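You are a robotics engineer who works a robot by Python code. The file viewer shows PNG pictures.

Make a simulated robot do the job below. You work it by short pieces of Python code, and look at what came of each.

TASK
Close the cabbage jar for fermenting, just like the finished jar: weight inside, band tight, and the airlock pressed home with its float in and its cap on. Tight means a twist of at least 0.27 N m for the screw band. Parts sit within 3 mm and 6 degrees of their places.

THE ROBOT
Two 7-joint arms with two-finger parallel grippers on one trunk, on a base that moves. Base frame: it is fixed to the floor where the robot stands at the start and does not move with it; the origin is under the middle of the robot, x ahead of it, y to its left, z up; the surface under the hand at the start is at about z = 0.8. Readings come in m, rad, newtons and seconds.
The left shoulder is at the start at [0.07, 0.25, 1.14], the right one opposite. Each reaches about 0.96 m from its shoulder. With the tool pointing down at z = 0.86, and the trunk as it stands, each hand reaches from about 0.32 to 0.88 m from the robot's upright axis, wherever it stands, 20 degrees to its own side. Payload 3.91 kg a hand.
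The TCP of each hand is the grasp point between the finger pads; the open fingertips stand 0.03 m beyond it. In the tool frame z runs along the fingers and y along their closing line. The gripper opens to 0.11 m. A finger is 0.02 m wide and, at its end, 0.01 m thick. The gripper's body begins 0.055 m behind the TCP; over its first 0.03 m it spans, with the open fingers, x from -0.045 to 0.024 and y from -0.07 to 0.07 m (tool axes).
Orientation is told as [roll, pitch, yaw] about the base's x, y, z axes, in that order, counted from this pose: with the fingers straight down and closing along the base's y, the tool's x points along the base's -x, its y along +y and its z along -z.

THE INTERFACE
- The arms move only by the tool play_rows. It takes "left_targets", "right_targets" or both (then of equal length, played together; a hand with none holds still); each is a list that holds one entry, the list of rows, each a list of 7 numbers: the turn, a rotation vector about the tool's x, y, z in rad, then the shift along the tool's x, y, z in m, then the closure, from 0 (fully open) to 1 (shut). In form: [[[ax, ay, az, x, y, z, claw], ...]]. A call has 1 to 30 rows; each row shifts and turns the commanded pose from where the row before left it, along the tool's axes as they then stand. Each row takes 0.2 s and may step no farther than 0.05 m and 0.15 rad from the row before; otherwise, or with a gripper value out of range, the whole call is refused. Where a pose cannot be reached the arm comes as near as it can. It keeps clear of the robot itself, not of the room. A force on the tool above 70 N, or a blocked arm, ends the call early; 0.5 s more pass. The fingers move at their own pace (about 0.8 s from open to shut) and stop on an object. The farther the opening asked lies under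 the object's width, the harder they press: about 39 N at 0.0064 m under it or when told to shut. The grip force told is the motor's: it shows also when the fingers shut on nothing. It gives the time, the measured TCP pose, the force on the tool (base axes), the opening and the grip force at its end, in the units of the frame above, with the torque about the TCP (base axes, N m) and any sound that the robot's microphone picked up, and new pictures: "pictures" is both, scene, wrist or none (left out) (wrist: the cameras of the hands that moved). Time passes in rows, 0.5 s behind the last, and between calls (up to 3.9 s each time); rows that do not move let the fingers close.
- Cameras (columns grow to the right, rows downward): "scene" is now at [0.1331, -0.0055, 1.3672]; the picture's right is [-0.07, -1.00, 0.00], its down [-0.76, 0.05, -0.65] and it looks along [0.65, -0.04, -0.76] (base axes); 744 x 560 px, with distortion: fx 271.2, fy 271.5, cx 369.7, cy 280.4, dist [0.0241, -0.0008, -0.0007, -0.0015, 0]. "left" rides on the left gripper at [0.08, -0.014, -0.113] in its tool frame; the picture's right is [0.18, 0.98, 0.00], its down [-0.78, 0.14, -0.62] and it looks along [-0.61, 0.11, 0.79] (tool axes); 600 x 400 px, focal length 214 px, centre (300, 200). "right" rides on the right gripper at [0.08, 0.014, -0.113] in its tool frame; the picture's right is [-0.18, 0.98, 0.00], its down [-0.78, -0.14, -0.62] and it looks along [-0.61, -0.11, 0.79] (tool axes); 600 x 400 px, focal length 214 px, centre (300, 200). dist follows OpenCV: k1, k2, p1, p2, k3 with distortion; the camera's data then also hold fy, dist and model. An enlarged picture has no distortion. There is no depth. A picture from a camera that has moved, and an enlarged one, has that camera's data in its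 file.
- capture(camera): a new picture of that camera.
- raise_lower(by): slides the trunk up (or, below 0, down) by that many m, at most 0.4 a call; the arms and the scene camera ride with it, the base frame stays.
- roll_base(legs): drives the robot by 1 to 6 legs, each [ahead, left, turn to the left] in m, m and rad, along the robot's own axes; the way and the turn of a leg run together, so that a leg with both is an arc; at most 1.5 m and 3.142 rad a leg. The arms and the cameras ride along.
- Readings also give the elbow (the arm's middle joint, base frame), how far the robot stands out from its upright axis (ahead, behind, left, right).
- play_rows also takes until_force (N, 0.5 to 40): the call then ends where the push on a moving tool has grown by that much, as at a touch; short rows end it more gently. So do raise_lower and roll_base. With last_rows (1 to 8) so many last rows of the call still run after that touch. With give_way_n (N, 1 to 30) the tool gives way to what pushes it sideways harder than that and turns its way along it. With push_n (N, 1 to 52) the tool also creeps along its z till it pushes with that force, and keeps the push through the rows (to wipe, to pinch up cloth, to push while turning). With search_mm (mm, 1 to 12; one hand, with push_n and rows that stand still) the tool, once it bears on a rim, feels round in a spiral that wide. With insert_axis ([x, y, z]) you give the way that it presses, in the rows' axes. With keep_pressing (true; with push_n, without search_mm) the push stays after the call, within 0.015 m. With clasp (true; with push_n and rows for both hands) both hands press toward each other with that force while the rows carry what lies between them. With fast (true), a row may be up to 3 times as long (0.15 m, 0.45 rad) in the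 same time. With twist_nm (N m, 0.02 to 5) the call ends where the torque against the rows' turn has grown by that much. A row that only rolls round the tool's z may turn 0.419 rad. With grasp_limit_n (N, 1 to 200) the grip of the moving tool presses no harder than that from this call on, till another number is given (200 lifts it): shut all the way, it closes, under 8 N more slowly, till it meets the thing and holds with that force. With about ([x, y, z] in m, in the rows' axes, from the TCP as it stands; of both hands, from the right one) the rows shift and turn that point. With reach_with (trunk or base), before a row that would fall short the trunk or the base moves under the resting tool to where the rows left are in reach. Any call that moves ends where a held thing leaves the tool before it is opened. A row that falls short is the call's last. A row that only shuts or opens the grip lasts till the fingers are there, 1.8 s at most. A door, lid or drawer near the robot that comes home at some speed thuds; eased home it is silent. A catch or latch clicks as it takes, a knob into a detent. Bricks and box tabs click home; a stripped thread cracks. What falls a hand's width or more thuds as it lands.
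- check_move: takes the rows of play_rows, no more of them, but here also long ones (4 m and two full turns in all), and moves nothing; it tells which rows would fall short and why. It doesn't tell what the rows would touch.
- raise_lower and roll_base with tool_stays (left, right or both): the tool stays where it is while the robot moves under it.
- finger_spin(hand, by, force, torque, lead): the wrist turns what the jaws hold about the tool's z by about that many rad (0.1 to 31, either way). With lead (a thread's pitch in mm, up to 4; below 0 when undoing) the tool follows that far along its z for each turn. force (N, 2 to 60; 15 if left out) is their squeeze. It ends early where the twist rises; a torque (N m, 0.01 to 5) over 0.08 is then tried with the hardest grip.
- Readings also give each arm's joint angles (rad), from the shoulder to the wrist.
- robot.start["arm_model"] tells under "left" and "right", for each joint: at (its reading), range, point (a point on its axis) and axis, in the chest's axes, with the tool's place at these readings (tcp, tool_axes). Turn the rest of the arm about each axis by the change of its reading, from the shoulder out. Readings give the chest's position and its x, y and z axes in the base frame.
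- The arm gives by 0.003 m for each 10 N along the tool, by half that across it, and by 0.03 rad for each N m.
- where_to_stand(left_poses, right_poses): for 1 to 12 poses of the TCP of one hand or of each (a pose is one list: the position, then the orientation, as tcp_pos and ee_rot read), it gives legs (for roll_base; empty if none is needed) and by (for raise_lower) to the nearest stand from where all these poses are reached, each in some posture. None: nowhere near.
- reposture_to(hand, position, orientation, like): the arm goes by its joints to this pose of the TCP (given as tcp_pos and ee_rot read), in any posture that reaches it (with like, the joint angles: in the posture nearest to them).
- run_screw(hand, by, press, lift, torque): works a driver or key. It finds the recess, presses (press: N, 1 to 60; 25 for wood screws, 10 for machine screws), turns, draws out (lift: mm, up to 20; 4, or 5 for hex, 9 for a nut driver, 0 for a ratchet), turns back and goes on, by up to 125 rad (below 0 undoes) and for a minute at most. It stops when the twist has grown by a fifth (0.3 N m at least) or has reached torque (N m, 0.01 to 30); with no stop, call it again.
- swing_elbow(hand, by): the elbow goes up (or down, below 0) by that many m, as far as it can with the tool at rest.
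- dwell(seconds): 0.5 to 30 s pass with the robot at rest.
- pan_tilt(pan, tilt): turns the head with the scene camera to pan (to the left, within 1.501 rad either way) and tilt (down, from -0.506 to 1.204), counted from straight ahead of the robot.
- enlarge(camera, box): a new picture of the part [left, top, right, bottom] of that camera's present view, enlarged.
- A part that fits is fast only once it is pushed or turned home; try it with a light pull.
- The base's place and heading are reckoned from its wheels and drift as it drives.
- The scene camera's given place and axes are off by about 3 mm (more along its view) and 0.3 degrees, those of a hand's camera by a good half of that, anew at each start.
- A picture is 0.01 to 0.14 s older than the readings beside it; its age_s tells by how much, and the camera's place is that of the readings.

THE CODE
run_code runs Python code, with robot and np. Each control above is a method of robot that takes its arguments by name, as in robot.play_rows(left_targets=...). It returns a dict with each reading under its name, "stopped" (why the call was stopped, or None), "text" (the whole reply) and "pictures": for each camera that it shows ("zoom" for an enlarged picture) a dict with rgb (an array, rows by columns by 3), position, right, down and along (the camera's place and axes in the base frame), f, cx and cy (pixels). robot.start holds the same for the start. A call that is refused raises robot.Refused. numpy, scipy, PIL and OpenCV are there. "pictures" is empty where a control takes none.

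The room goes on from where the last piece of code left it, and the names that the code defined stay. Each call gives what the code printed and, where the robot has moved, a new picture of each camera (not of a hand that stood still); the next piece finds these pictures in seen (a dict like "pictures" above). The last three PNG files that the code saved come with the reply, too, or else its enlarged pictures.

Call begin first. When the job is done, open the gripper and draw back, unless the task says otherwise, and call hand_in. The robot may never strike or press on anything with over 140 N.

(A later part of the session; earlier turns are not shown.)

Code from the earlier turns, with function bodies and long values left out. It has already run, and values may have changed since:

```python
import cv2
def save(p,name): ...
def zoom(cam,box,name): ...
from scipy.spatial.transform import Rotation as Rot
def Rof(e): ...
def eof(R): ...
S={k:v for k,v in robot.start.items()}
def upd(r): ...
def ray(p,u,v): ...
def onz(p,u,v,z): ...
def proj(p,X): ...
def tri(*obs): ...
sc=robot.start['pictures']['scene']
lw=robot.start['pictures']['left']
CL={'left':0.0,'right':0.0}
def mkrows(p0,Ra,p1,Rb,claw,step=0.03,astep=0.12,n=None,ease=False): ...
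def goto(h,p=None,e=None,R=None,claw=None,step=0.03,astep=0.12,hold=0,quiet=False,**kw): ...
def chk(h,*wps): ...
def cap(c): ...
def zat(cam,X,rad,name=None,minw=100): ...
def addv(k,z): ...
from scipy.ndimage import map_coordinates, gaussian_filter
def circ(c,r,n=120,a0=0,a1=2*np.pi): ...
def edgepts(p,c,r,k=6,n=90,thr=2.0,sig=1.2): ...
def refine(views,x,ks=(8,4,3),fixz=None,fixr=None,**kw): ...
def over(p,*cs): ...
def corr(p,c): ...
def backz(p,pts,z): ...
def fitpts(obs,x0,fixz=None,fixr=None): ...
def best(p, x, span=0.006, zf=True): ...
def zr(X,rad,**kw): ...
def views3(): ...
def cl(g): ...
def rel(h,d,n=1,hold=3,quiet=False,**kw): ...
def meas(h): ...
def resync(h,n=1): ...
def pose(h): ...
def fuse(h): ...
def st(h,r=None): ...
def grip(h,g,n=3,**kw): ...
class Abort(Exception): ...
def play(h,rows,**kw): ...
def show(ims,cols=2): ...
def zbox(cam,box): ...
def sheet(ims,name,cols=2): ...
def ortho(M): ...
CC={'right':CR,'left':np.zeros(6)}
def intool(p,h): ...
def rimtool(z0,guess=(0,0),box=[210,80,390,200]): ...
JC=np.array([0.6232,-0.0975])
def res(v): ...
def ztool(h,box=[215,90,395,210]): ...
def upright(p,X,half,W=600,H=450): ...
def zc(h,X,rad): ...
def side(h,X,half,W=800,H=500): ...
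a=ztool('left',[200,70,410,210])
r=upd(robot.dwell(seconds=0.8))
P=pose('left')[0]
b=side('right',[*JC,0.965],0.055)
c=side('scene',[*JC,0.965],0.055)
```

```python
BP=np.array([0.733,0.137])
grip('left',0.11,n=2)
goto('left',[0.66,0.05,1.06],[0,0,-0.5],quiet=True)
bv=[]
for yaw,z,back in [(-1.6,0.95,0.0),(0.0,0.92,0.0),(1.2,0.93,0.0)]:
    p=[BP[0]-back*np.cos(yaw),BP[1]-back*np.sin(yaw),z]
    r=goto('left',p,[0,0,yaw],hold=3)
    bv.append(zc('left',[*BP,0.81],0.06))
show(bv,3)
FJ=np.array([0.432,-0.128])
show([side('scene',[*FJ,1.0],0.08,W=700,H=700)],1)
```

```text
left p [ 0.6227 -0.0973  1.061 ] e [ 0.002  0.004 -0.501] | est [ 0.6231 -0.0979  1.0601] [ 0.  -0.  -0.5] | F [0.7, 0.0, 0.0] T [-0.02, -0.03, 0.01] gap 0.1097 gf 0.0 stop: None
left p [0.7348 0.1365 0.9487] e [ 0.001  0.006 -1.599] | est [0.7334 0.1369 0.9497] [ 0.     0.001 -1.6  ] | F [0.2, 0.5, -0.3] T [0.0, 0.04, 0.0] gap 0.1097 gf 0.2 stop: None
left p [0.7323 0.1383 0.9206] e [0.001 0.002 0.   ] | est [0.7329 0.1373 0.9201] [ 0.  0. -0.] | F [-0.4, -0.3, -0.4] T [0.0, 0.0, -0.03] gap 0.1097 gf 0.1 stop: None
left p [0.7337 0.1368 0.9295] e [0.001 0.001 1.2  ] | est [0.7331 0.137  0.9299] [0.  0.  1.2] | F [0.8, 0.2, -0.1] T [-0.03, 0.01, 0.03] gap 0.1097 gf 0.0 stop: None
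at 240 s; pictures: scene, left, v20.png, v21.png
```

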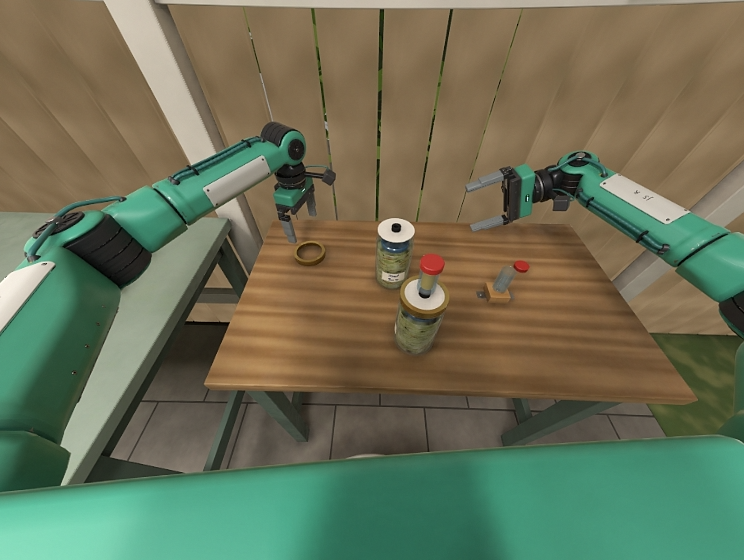

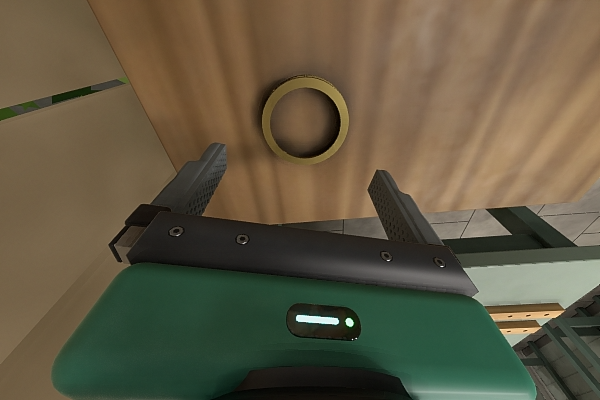

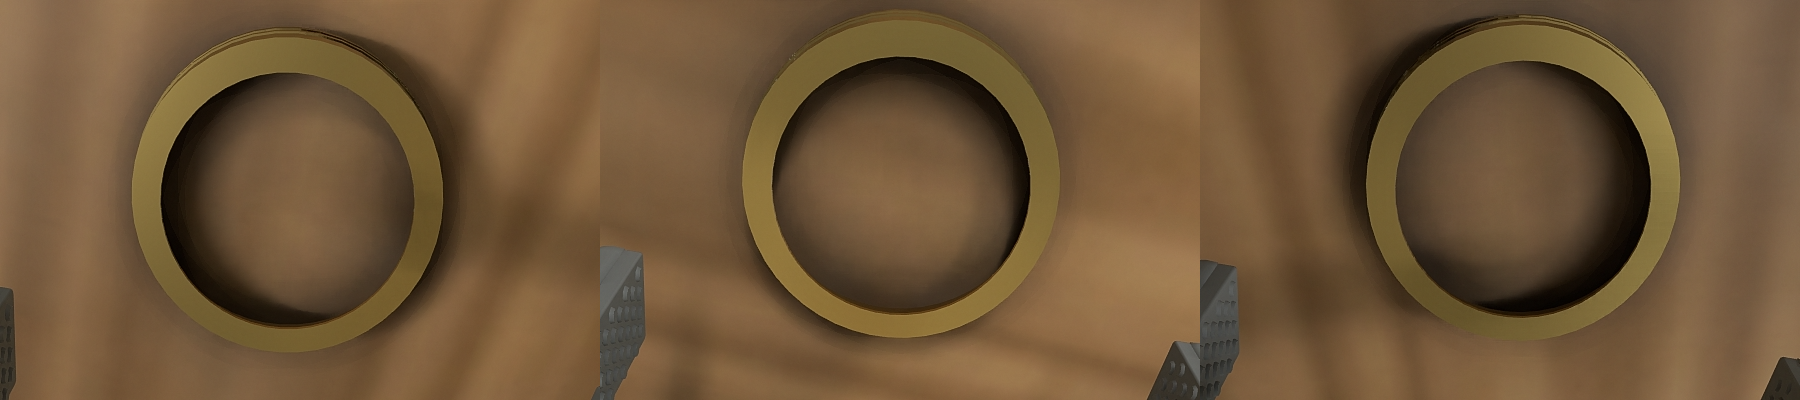

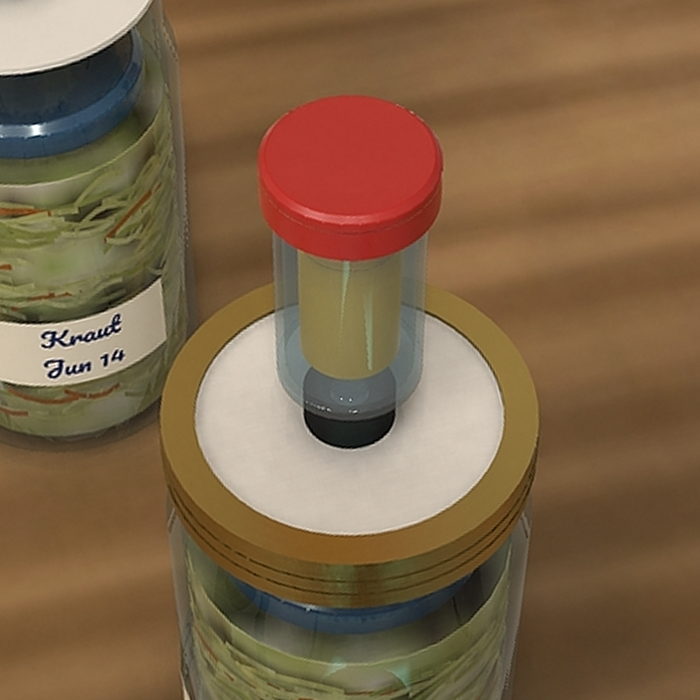

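```python
bo,e=fitpts([(bv[0],[(132,195),(443,197),(288,352),(288,38)]),(bv[1],[(142,180),(460,182),(300,338),(303,20)]),(bv[2],[(166,183),(481,180),(323,340),(325,25)])],[*BP,0.815,0.047]);print(bo,e)
bo,e=refine(bv,bo,ks=(5,3));print(bo,e)
for p in bv: print(refine([p],bo,ks=(5,3),fixz=bo[2]))
bi,e=refine(bv,[*bo[:3],bo[3]*0.813],ks=(5,3));print(bi,e)
show([over(p,bo,bi) for p in bv],3)
# right hand holding the jar from the right side, fingers closing along x
def Rfrom(z,x):
    z=np.array(z,float);z/=np.linalg.norm(z);x=np.array(x,float);x-=z*(x@z);x/=np.linalg.norm(x);return np.stack([x,np.cross(z,x),z],1)
for az in (1.57,1.75,1.95):
  for tilt in (0.0,0.3):
    zz=[np.cos(az)*np.cos(tilt),np.sin(az)*np.cos(tilt),-np.sin(tilt)]
    Rh=Rfrom(zz,[0,0,1])
    print(az,tilt,eof(Rh)); chk('right',([0.63,-0.25,0.95],Rh),([*JC,0.89],Rh))
```

```text
[0.7281 0.1351 0.8187 0.0451] 0.7959869159484001
[0.7278 0.1353 0.8177 0.0453] 0.2133650996059486
(array([0.7279, 0.1353, 0.8177, 0.0454]), 0.18215294260536669)
(array([0.7291, 0.1349, 0.8177, 0.0459]), 0.418516962757908)
(array([0.7278, 0.1353, 0.8177, 0.0453]), 0.11737280611941606)
[0.7278 0.1353 0.8176 0.037 ] 0.17705672228906943
solution.py:74: UserWarning: Gimbal lock detected. Setting third angle to zero since it is not possible to uniquely determine all angles.
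1.57 0.0 [1.5716 1.5708 0.    ]
every row is in reach
1.57 0.3 [ 0.      1.2708 -1.5716]
every row is in reach
1.75 0.0 [1.3916 1.5708 0.    ]
every row is in reach
1.75 0.3 [-0.      1.2708 -1.3916]
every row is in reach
1.95 0.0 [1.1916 1.5708 0.    ]
every row is in reach
1.95 0.3 [-0.      1.2708 -1.1916]
every row is in reach
at 240 s; pictures: scene, v22.png
```

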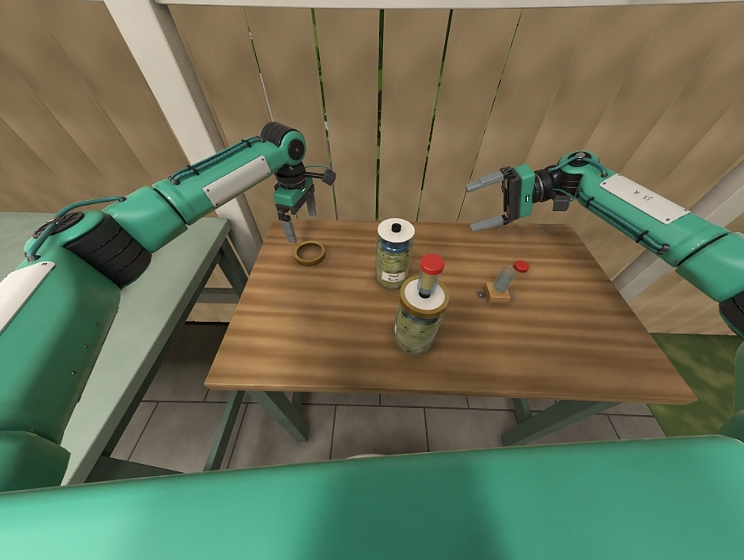

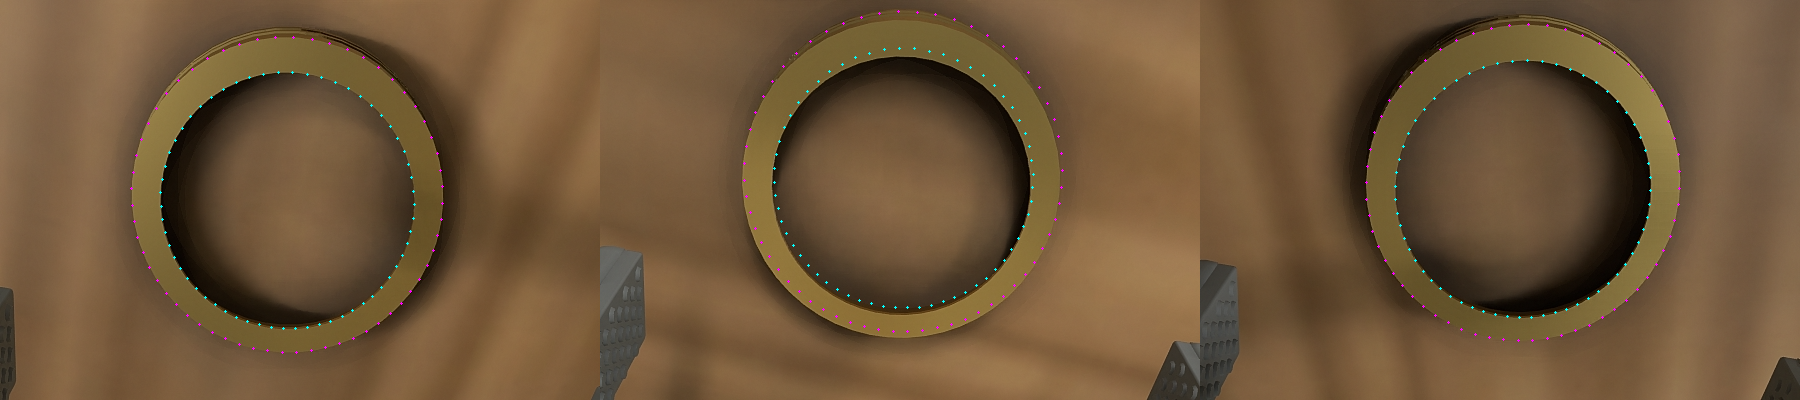

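```python
BP=np.array([0.7285,0.1351])
goto('left',[*BP,0.875],[0,0,0.0],hold=3)
q=ztool('left',[200,70,410,210]);zt=pose('left')[0][2]-0.8167
x=best(q,np.array([0,0,zt,0.037]),0.004); x,e=refine([q],x,ks=(4,3),fixr=0.037);print(x,e,zt)
d=pose('left')[1]@np.array([x[0],x[1]-0.0007,0]);print(d)
P=pose('left')[0]+d
goto('left',[P[0],P[1],0.85],[0,0,0.0],step=0.005,hold=1)
r=goto('left',[P[0],P[1],0.8312],[0,0,0.0],step=0.003,until_force=3,hold=3)
q2=ztool('left',[190,90,420,243])
x2=best(q2,np.array([0,0,0.014,0.037]),0.004); x2,e=refine([q2],x2,ks=(4,3),fixr=0.037);print(x2,e)
show([over(q,x),over(q2,x2)])
```

```text
left p [0.7279 0.1363 0.8763] e [0.003 0.002 0.   ] | est [0.7284 0.1353 0.8753] [ 0.  0. -0.] | F [-0.3, 0.3, -0.7] T [0.0, -0.02, -0.01] gap 0.1097 gf 0.0 stop: None
[-0.0009  0.0001  0.0583  0.037 ] 0.09240525450401654 0.058559999999999834
[ 0.0009 -0.0006 -0.    ]
left p [0.7299 0.1349 0.8495] e [0.003 0.002 0.002] | est [0.7294 0.1347 0.8499] [0. 0. 0.] | F [-0.4, -0.8, 1.1] T [-0.01, 0.01, -0.02] gap 0.1097 gf 0.0 stop: None
left p [0.7307 0.1348 0.8314] e [0.003 0.002 0.002] | est [0.7296 0.1347 0.8312] [0. 0. 0.] | F [-0.6, 0.6, -1.1] T [-0.02, 0.0, -0.02] gap 0.1097 gf 0.1 stop: None
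[0.0006 0.0007 0.014  0.037 ] 0.07930511512475358
at 247 s; pictures: scene, left, v23.png
```

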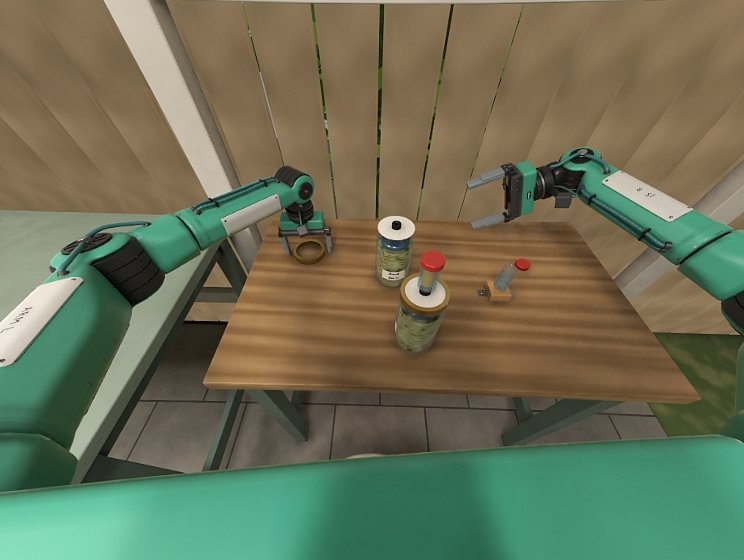

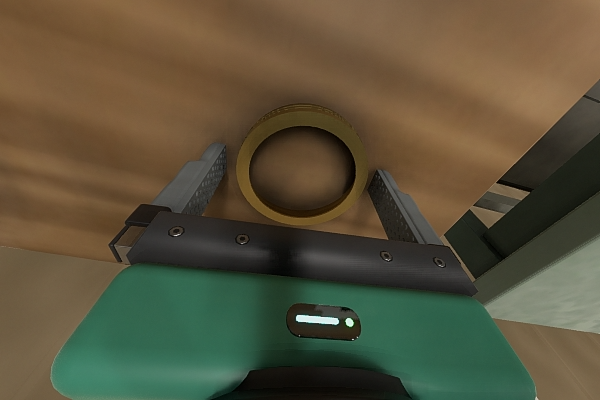

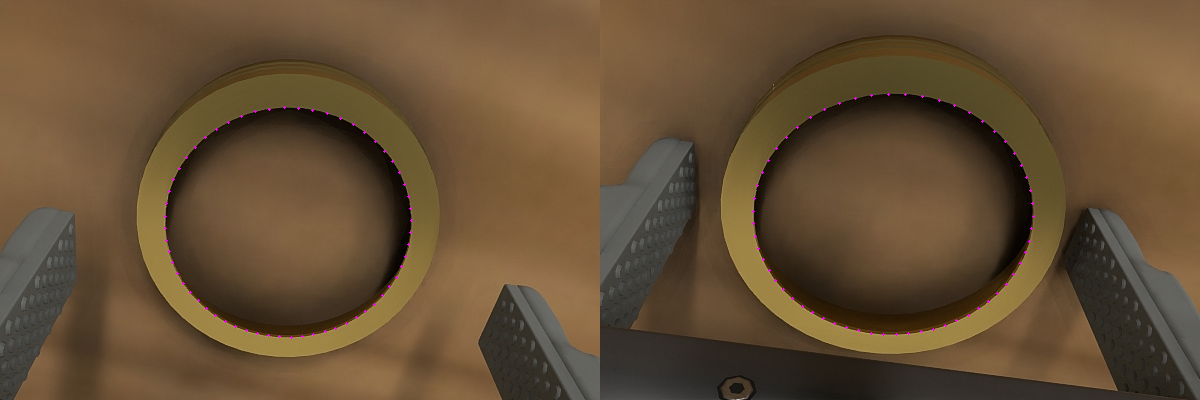

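```python
grip('left',0.0,n=5,grasp_limit_n=30)
def bandtool(h,z=0.014,sp=0.003):
    q=ztool(h,[190,90,420,243]); x=best(q,np.array([0,0,z,0.037]),sp); x,e=refine([q],x,ks=(4,3),fixr=0.037);print('band in tool',x,round(e,2)); return q,x
q,x=bandtool('left')
rel('left',[0,0,0.005],n=2,hold=5)
upd(robot.dwell(seconds=1.5))
q2,x2=bandtool('left')
assert np.linalg.norm(x2-x)<0.0006
goto('left',[0.72,0.13,0.90],step=0.015,quiet=True)
goto('left',[0.68,0.05,1.04],[0,0,0.4],step=0.02,quiet=True)
goto('left',[*JC,1.045],[0,0,0.8],step=0.02,hold=3)
q3,x3=bandtool('left')
b=side('right',[*JC,0.985],0.07);c=side('scene',[*JC,0.985],0.07)
show([b,c,over(q3,x3)])
```

```text
left p [0.7305 0.1351 0.8314] e [ 0.005 -0.003  0.002] | est [0.7296 0.1347 0.8312] [0. 0. 0.] | F [0.3, 0.0, 0.8] T [0.0, 0.04, -0.02] gap 0.0894 gf 26.7 stop: None
band in tool [0.0009 0.0007 0.0137 0.037 ] 0.11
left p [0.7298 0.1349 0.8355] e [ 0.005 -0.003  0.002] | est [0.7296 0.1348 0.8361] [ 0.001 -0.     0.001] | F [0.2, 0.4, -0.1] T [0.0, 0.0, 0.03] gap 0.0894 gf 26.4 stop: None
   meanF [-0.02, 0.12, -0.32]
band in tool [0.0009 0.0007 0.0136 0.037 ] 0.11
left p [ 0.6239 -0.0964  1.0449] e [0.    0.001 0.8  ] | est [ 0.6233 -0.0973  1.045 ] [0.  0.  0.8] | F [0.1, 0.1, 0.1] T [-0.01, -0.01, 0.01] gap 0.0894 gf 26.3 stop: None
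band in tool [0.001  0.0007 0.0137 0.037 ] 0.26
at 257 s; pictures: scene, left, v24.png
```

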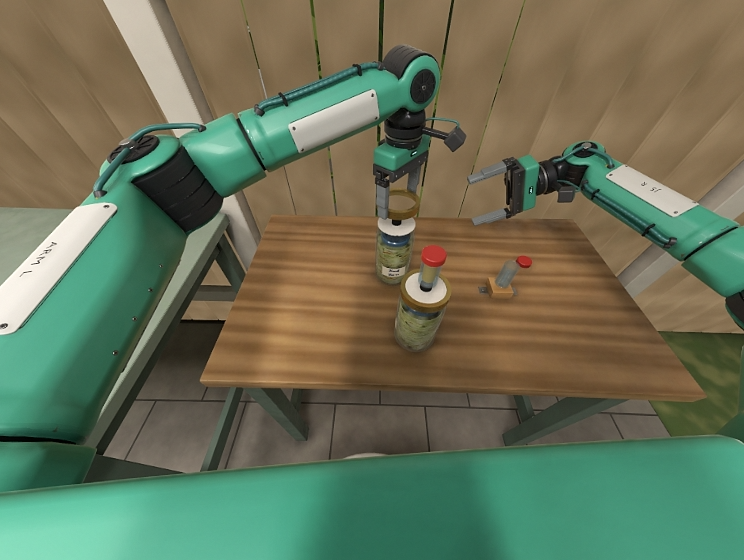

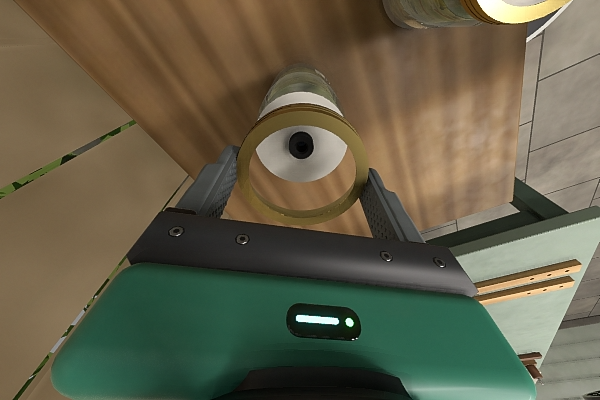

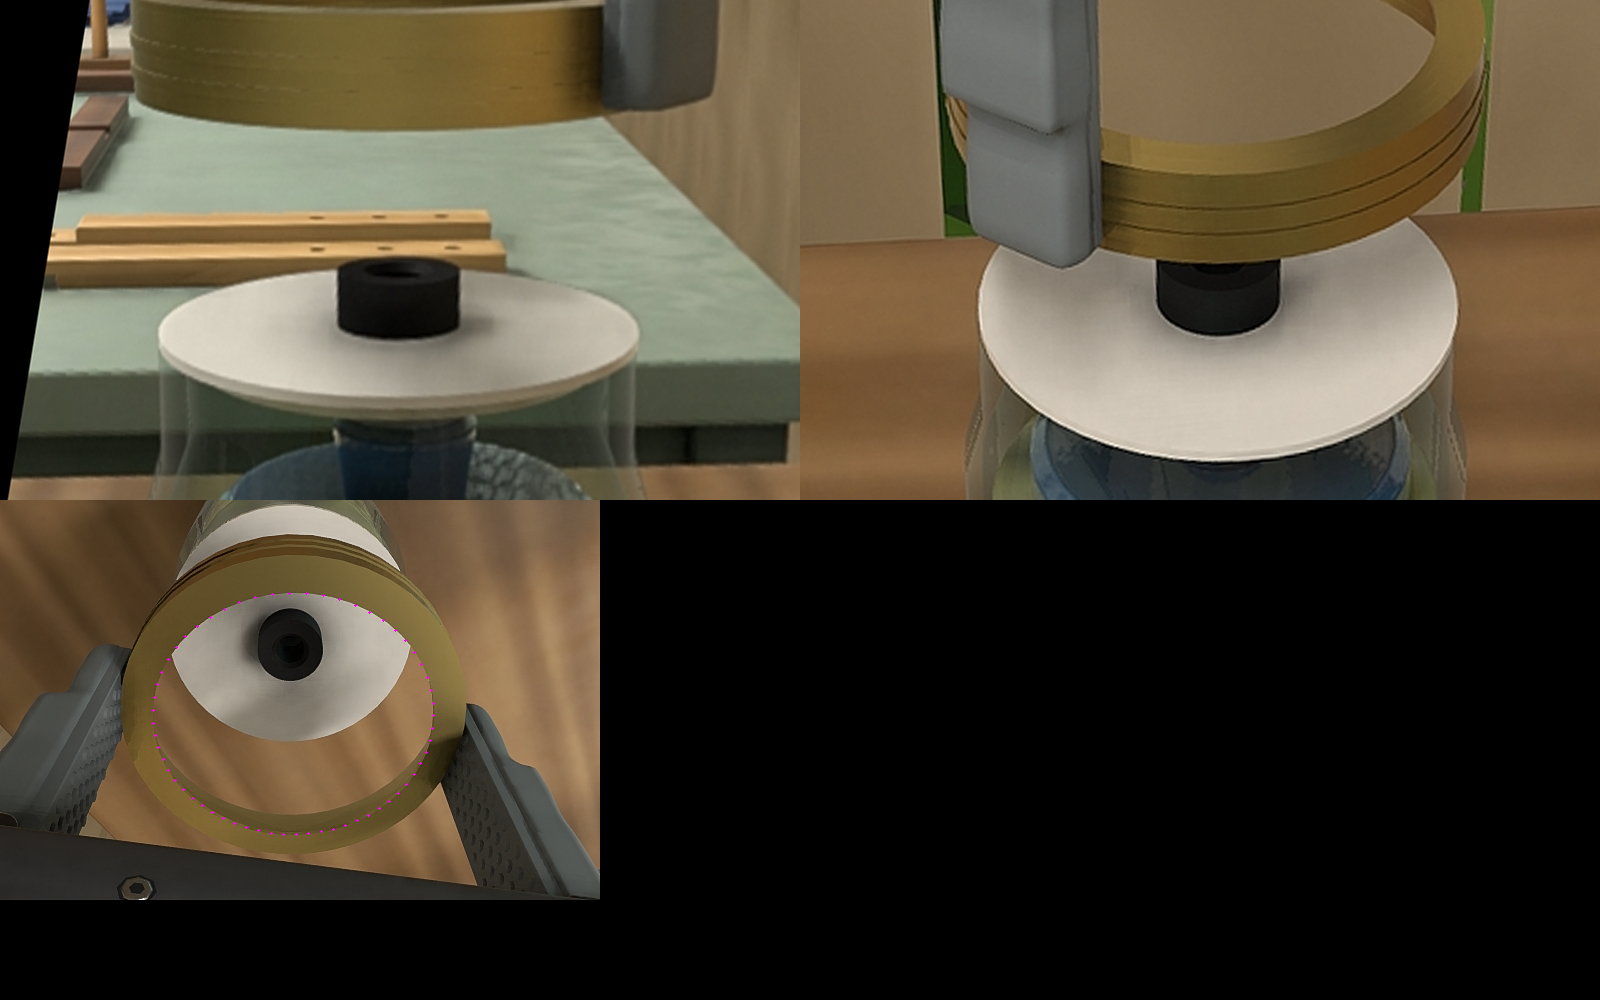

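```python
R=pose('left')[1];off=R@np.array([0.0009,0,0])
goto('left',[JC[0]-off[0],JC[1]-off[1],1.022],[0,0,0.8],step=0.005,hold=3)
def grom(q,z,sp=0.003):
    # grommet's silhouette: top circle (far side) and foot circle (near side), fitted together
    im=gaussian_filter(np.asarray(q['rgb']).astype(float).mean(2),1.0);g=np.hypot(*np.gradient(im))
    from scipy.optimize import minimize
    a0=np.arctan2(q['position'][1],q['position'][0]); up=-1 if q['along'][2]>0 else 1
    def sc(v):
        P1=proj(q,circ([v[0],v[1],z],0.011,40,a0-1.3,a0+1.3));P2=proj(q,circ([v[0],v[1],z+up*0.010],0.011,40,a0+np.pi-1.3,a0+np.pi+1.3))
        P=np.vstack([P1,P2]);return -map_coordinates(g,[P[:,1],P[:,0]],order=1).mean()
    gs=np.arange(-sp,sp+1e-9,0.0001);b=min((sc((x,y)),x,y) for x in gs for y in gs)
    return np.array([b[1],b[2],z,0.011]),b[0]
q,xb=bandtool('left');zt=pose('left')[0][2]-0.972
xl=best(q,np.array([0,0,zt,0.0426]),0.003); xl,e=refine([q],xl,ks=(3,2),fixr=0.0426,thr=8);print('lid',xl,e,zt)
print(grom(q,zt))
b=side('right',[*JC,0.98],0.06);c=side('scene',[*JC,0.98],0.06)
show([b,c,over(q,xb,xl)])
```

```text
left p [ 0.6236 -0.0966  1.0236] e [0.    0.001 0.8  ] | est [ 0.6238 -0.0968  1.0223] [0.  0.  0.8] | F [-0.1, 0.1, 0.1] T [-0.03, 0.0, -0.02] gap 0.0894 gf 26.5 stop: None
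band in tool [0.001  0.0006 0.0135 0.037 ] 0.24
lid [0.0008 0.0001 0.0499 0.0426] 0.1204276128144629 0.05031999999999992
(array([0.0004, 0.0003, 0.0503, 0.011 ]), np.float64(-19.27829645178104))
at 259 s; pictures: scene, left, v25.png
```

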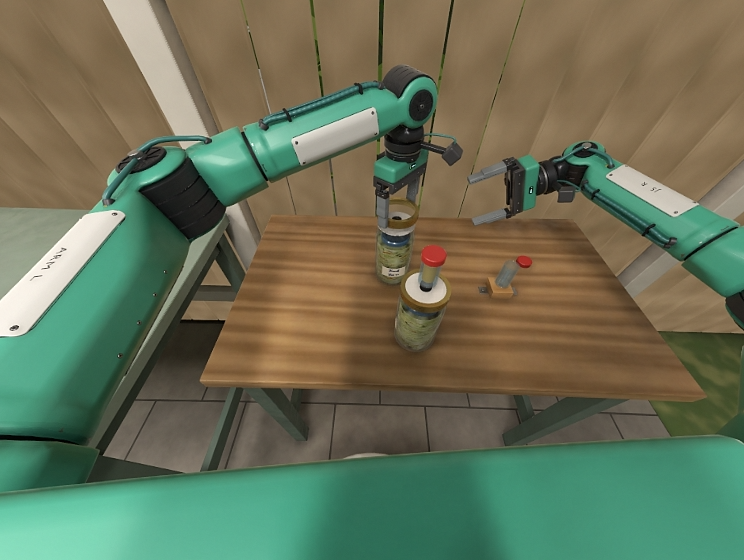

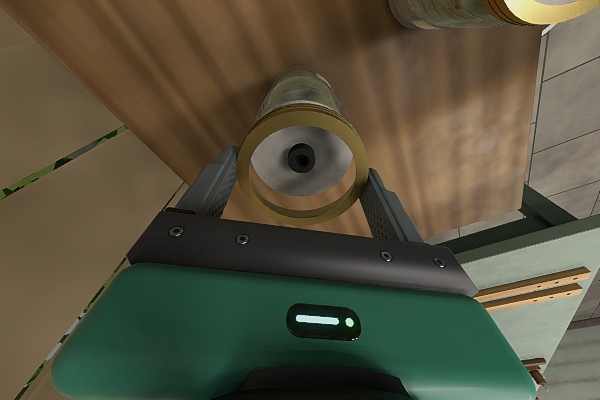

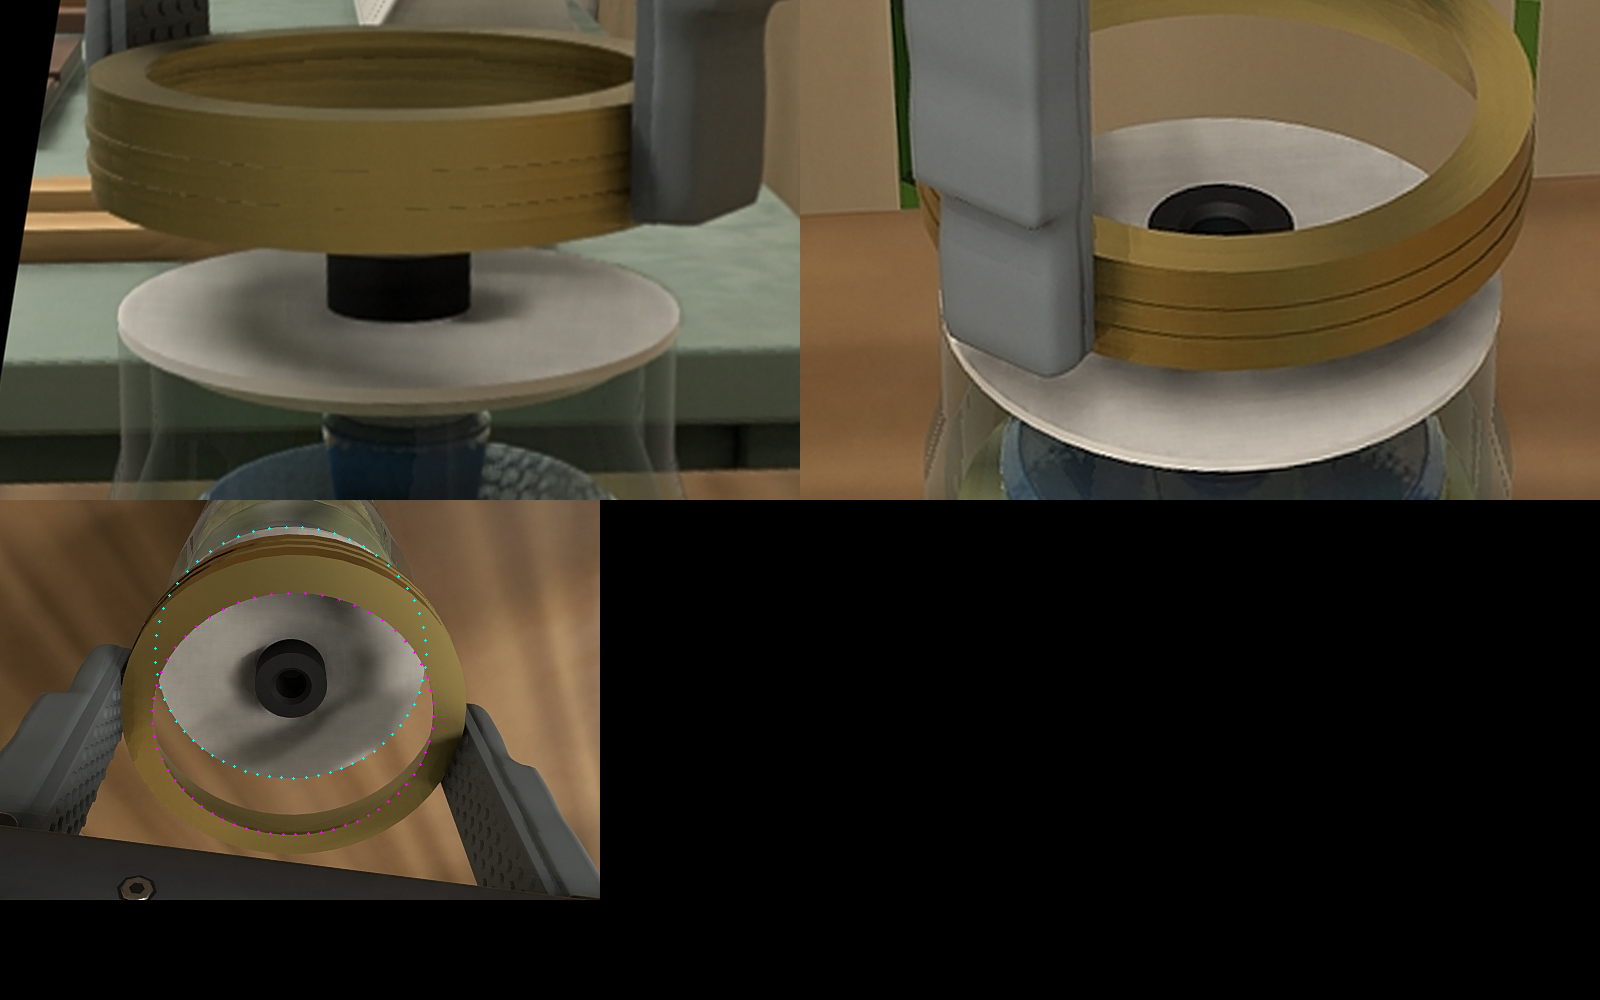

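```python
R=pose('left')[1]
rel('left',R@np.array([-0.0004,-0.0004,0])+[0,0,-0.014],n=4,hold=3)
q,xb=bandtool('left');zt=pose('left')[0][2]-0.972
g,_=grom(q,zt);print(g)
d=R@np.array([g[0]-xb[0],g[1]-xb[1],0]);print(d)
if np.linalg.norm(d)>0.0004: rel('left',d,hold=2)
r=rel('left',[0,0,-0.024],n=24,hold=0,until_force=3)
r=upd(robot.dwell(seconds=0.8));print(r['left_mean force']);st('left')
q,xb=bandtool('left');zt=pose('left')[0][2]-0.972
g,_=grom(q,zt);print(g)
b=side('right',[*JC,0.97],0.06);c=side('scene',[*JC,0.97],0.06)
show([b,c,over(q,xb,g)])
```

```text
left p [ 0.6235 -0.0959  1.0086] e [0.    0.001 0.8  ] | est [ 0.6242 -0.0966  1.0084] [0.  0.  0.8] | F [-0.4, 1.0, 0.2] T [0.03, 0.01, 0.01] gap 0.0894 gf 26.5 stop: None
   meanF [0.0, 0.0, -0.31]
band in tool [0.001  0.0006 0.0135 0.037 ] 0.25
[0.0015 0.0007 0.0364 0.011 ]
[-0.0004 -0.0003  0.    ]
left p [ 0.6235 -0.0959  1.0088] e [0.    0.001 0.8  ] | est [ 0.6237 -0.0969  1.0084] [0.  0.  0.8] | F [0.2, 1.4, -0.3] T [0.0, 0.0, -0.01] gap 0.0894 gf 26.5 stop: None
   meanF [0.03, -0.47, 0.06]
left p [ 0.6231 -0.0964  0.993 ] e [0.002 0.001 0.8  ] | est [ 0.6237 -0.0969  0.993 ] [0.  0.  0.8] | F [-1.7, 0.3, 1.4] T [0.08, 0.06, 0.0] gap 0.0894 gf 27.1 stop: stopped in row 16 (left hand): the force on the tool changed by as much as was asked; the commanded pose now lies on the row's line, as far along as the tool got
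[-1.16, 1.67, 0.54]
left p [ 0.6232 -0.0964  0.993 ] e [0.004 0.    0.799] | est [ 0.6237 -0.0969  0.993 ] [0.  0.  0.8] | F [-1.9, 3.5, 0.6] T [0.06, 0.07, 0.02] gap 0.0894 gf 26.4 stop: None
band in tool [0.0007 0.0007 0.0151 0.037 ] 0.18
[0.0013 0.0003 0.021  0.011 ]
at 266 s; pictures: scene, left, v26.png
```

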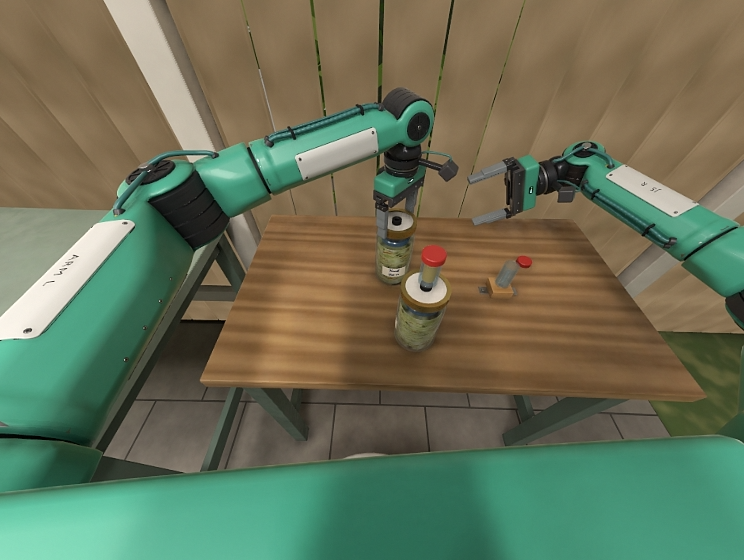

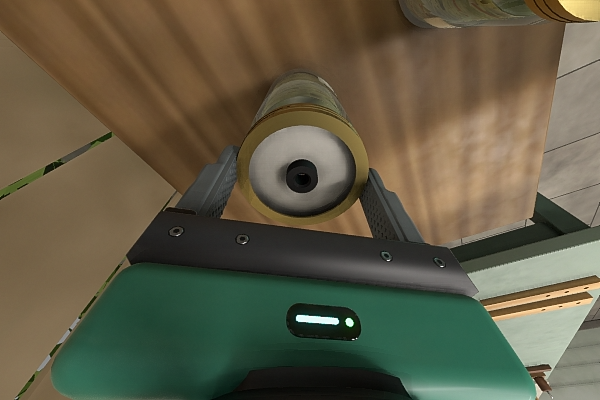

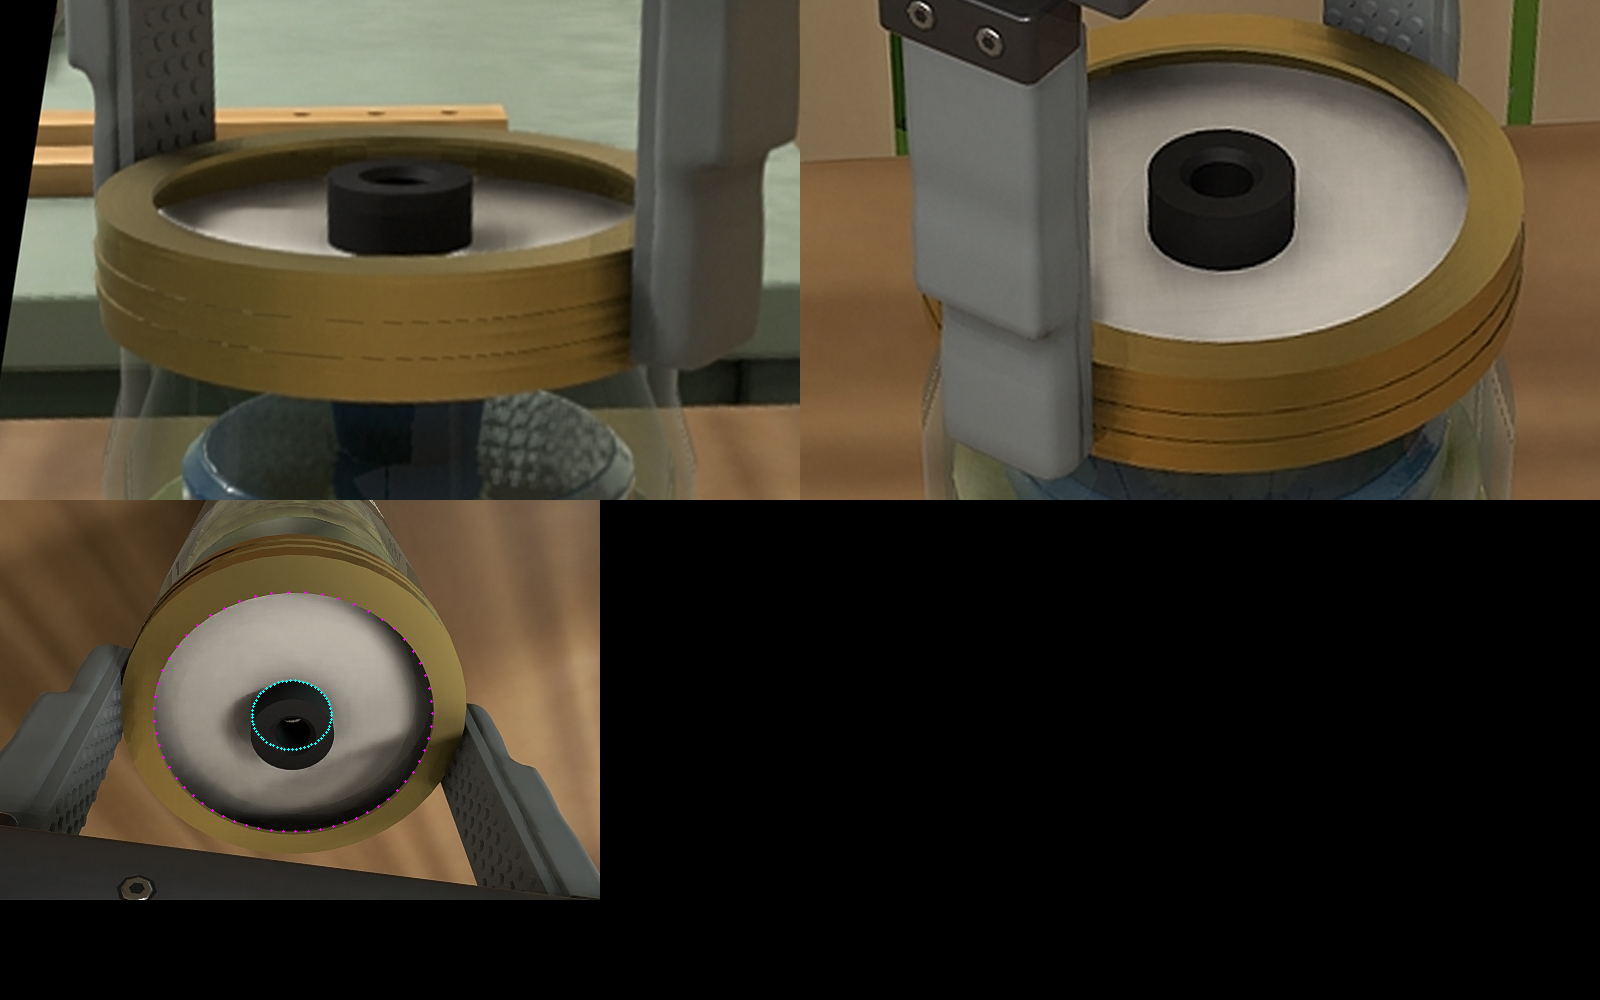

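```python
def meanF(h,t=0.8):
    r=upd(robot.dwell(seconds=t)); return np.array(r[h+'_mean force'])
def nullF(h,k=0.00012):
    F=meanF(h)
    if np.hypot(*F[:2])>0.7:
        rel(h,[F[0]*k,F[1]*k,0],hold=1,quiet=True); F2=meanF(h); print('null',F,'->',F2); F=F2
    return F
def turn(h,ang,step=0.1,c=(0,0),dz=0.0,**kw):
    n=int(np.ceil(abs(ang)/step));a=ang/n
    c3=np.array([c[0],c[1],0]);t=c3-Rot.from_rotvec([0,0,a]).apply(c3)
    r=play(h,[[0,0,a,float(t[0]),float(t[1]),dz/n,CL[h]]]*n,**kw); st(h); return r
lab0=side('scene',[*JC,0.87],0.07)
nullF('left');nullF('left')
r=rel('left',[0,0,-0.0008],hold=4)
r=turn('left',0.5,step=0.07,c=(0.0008,0),push_n=3,twist_nm=0.1)
print(r['text'].split('\n')[0]);print(meanF('left'))
nullF('left')
r=turn('left',0.5,step=0.07,c=(0.0008,0),push_n=3,twist_nm=0.1)
print(meanF('left'))
b=side('right',[*JC,0.97],0.06);lab=side('scene',[*JC,0.87],0.07)
show([lab0,lab,b])
```

```text
null [-1.25  2.65  0.15] -> [-1.29  2.66  0.18]
null [-1.1   3.11  0.32] -> [-0.86  0.44  0.  ]
left p [ 0.6232 -0.0964  0.993 ] e [0.002 0.    0.799] | est [ 0.6235 -0.0962  0.9922] [0.  0.  0.8] | F [-1.4, -0.3, 2.9] T [0.03, 0.09, 0.01] gap 0.0894 gf 26.4 stop: None
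   meanF [-0.85, -0.11, 2.01]
left p [ 0.6226 -0.0966  0.9926] e [0.003 0.002 0.305] | est [ 0.6233 -0.0966  0.9926] [0.    0.    0.301] | F [-1.0, -1.7, 0.0] T [0.09, -0.06, 0.06] gap 0.0894 gf 26.5 stop: None
clock: 273.9
[-1.48 -1.27  0.02]
null [-1.68 -1.61 -0.1 ] -> [-1.88 -1.53 -0.25]
left p [ 0.623  -0.0972  0.9925] e [ 0.002  0.002 -0.198] | est [ 0.6231 -0.0973  0.9925] [ 0.     0.001 -0.199] | F [-0.3, -2.3, 2.3] T [0.29, -0.08, 0.06] gap 0.0894 gf 26.3 stop: None
[-1.15 -1.9   2.45]
at 280 s; pictures: scene, left, v27.png
```

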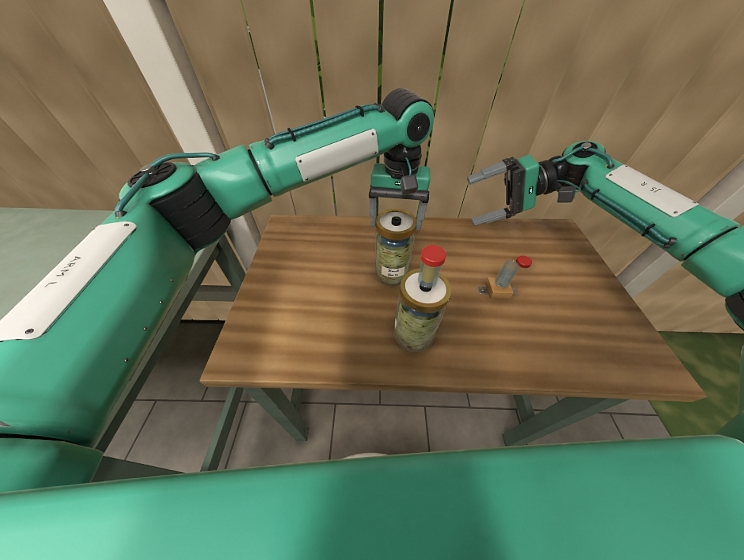

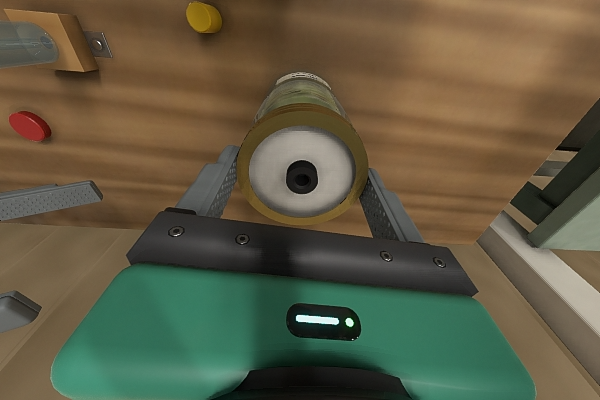

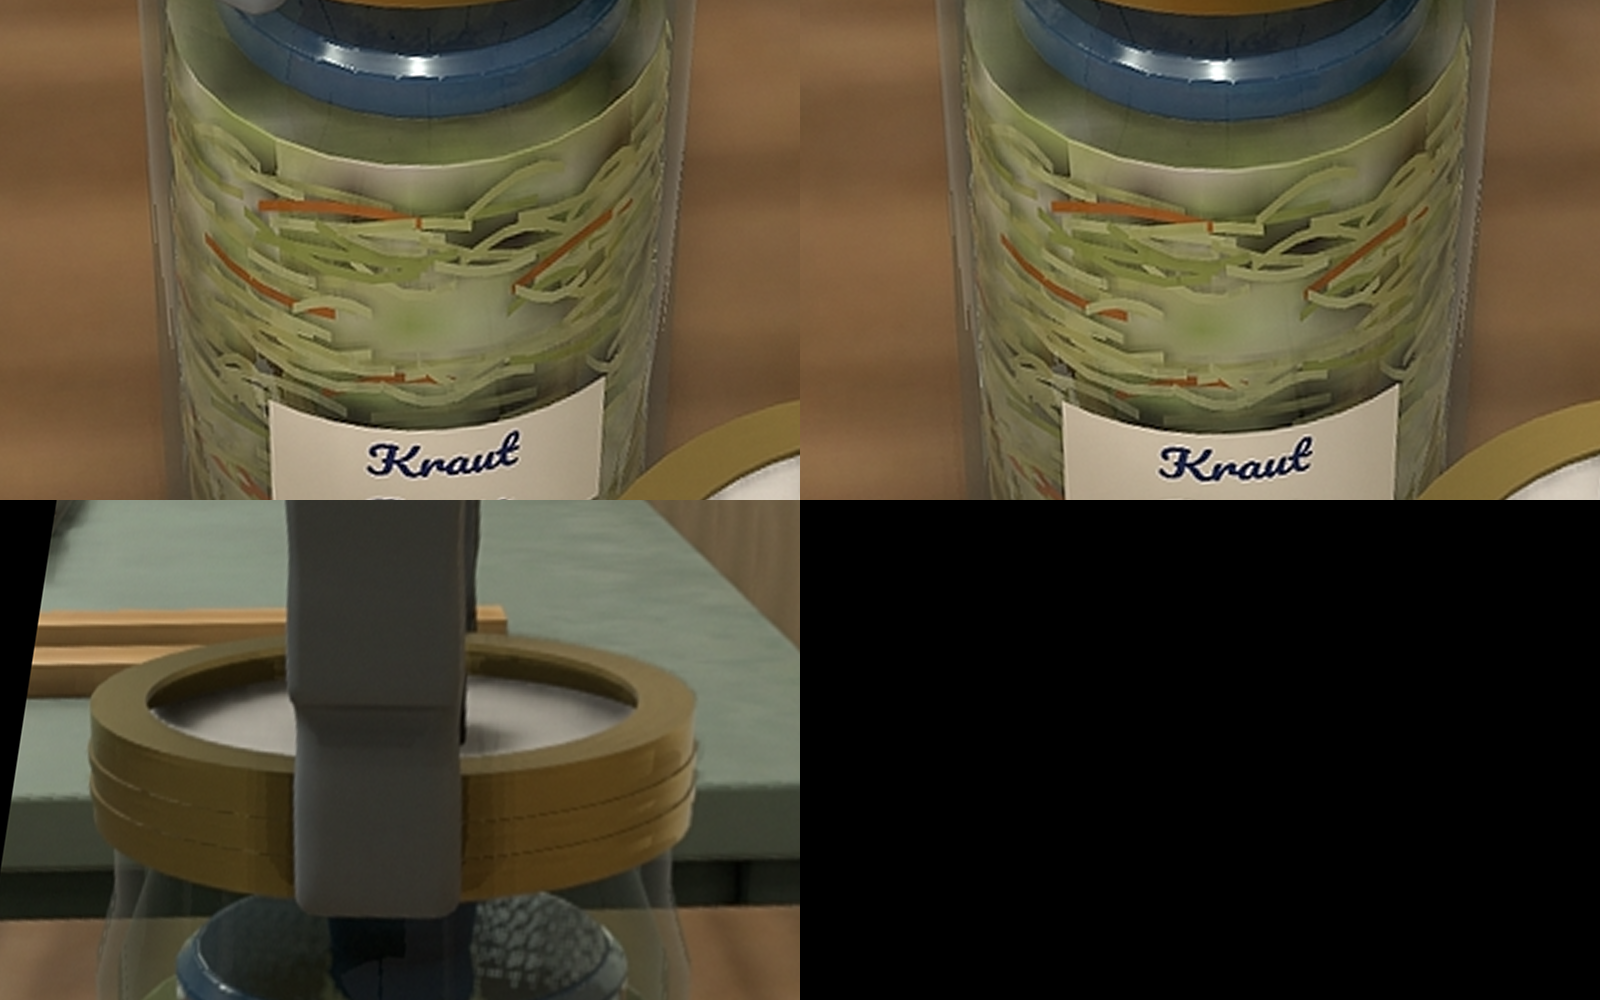

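```python
nullF('left',0.00025)
rel('left',[0,0,0.0004],hold=1)
grip('left',0.092,n=2);grip('left',0.11,n=2)
P=pose('left')[0]
goto('left',[P[0],P[1],1.06],step=0.01,hold=2)
print('slat',tri((sc,143,244),(lw,445,180)),tri((sc,112,243),(lw,477,187)),'corner',tri((sc,229,216),(lw,357,213)))
for az in (-1.57,-1.3,-1.0):
    Rh=Rfrom([np.cos(az),np.sin(az),0],[0,0,1]); zz=Rh[:,2]
    print(az); chk('left',([0.62,0.08,1.06],[0,0,-0.2]),(np.array([*JC,1.0])-0.16*zz,Rh),(np.array([*JC,0.885])-0.12*zz,Rh),([*JC,0.885],Rh))
print(S['left_elbow'],S['chest position'],S['left_joint angles'])
show([side('right',[*JC,0.97],0.06)],1)
```

```text
null [-1.03 -1.6   2.64] -> [-1.12 -1.39  2.69]
left p [ 0.6229 -0.0973  0.9924] e [ 0.002  0.002 -0.199] | est [ 0.6228 -0.0977  0.9929] [ 0.     0.001 -0.199] | F [-1.0, -1.5, 4.0] T [0.27, -0.09, 0.08] gap 0.0894 gf 26.5 stop: None
left p [ 0.6224 -0.0976  0.9916] e [-0.002  0.001 -0.199] | est [ 0.6227 -0.0976  0.9925] [-0.     0.001 -0.199] | F [-1.2, -1.2, -0.1] T [-0.04, 0.02, -0.05] gap 0.0916 gf 0.9 stop: None
left p [ 0.6228 -0.0975  0.9916] e [-0.002  0.003 -0.199] | est [ 0.6227 -0.0976  0.9922] [-0.     0.001 -0.199] | F [0.0, 0.5, -0.1] T [-0.01, 0.02, 0.03] gap 0.1096 gf 0.0 stop: None
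left p [ 0.624  -0.0964  1.0589] e [-0.002  0.003 -0.199] | est [ 0.623  -0.0974  1.0598] [-0.001  0.001 -0.199] | F [1.2, 0.3, 0.9] T [-0.02, 0.0, 0.0] gap 0.1096 gf 0.1 stop: None
slat (array([0.7732, 0.6055, 0.8279]), [0.0004, 0.0004]) (array([0.7735, 0.6842, 0.8359]), [0.0007, 0.0007]) corner (array([0.9411, 0.4371, 0.7945]), [0.013, 0.013])
-1.57
every row is in reach
-1.3
every row is in reach
-1.0
every row is in reach
[0.4687, 0.2321, 1.1654] [0.0048, -0.0019, 1.1364] [1.628, 0.007, -1.339, 1.199, 1.541, -1.806, 0.997]
at 286 s; pictures: scene, left, v28.png
```

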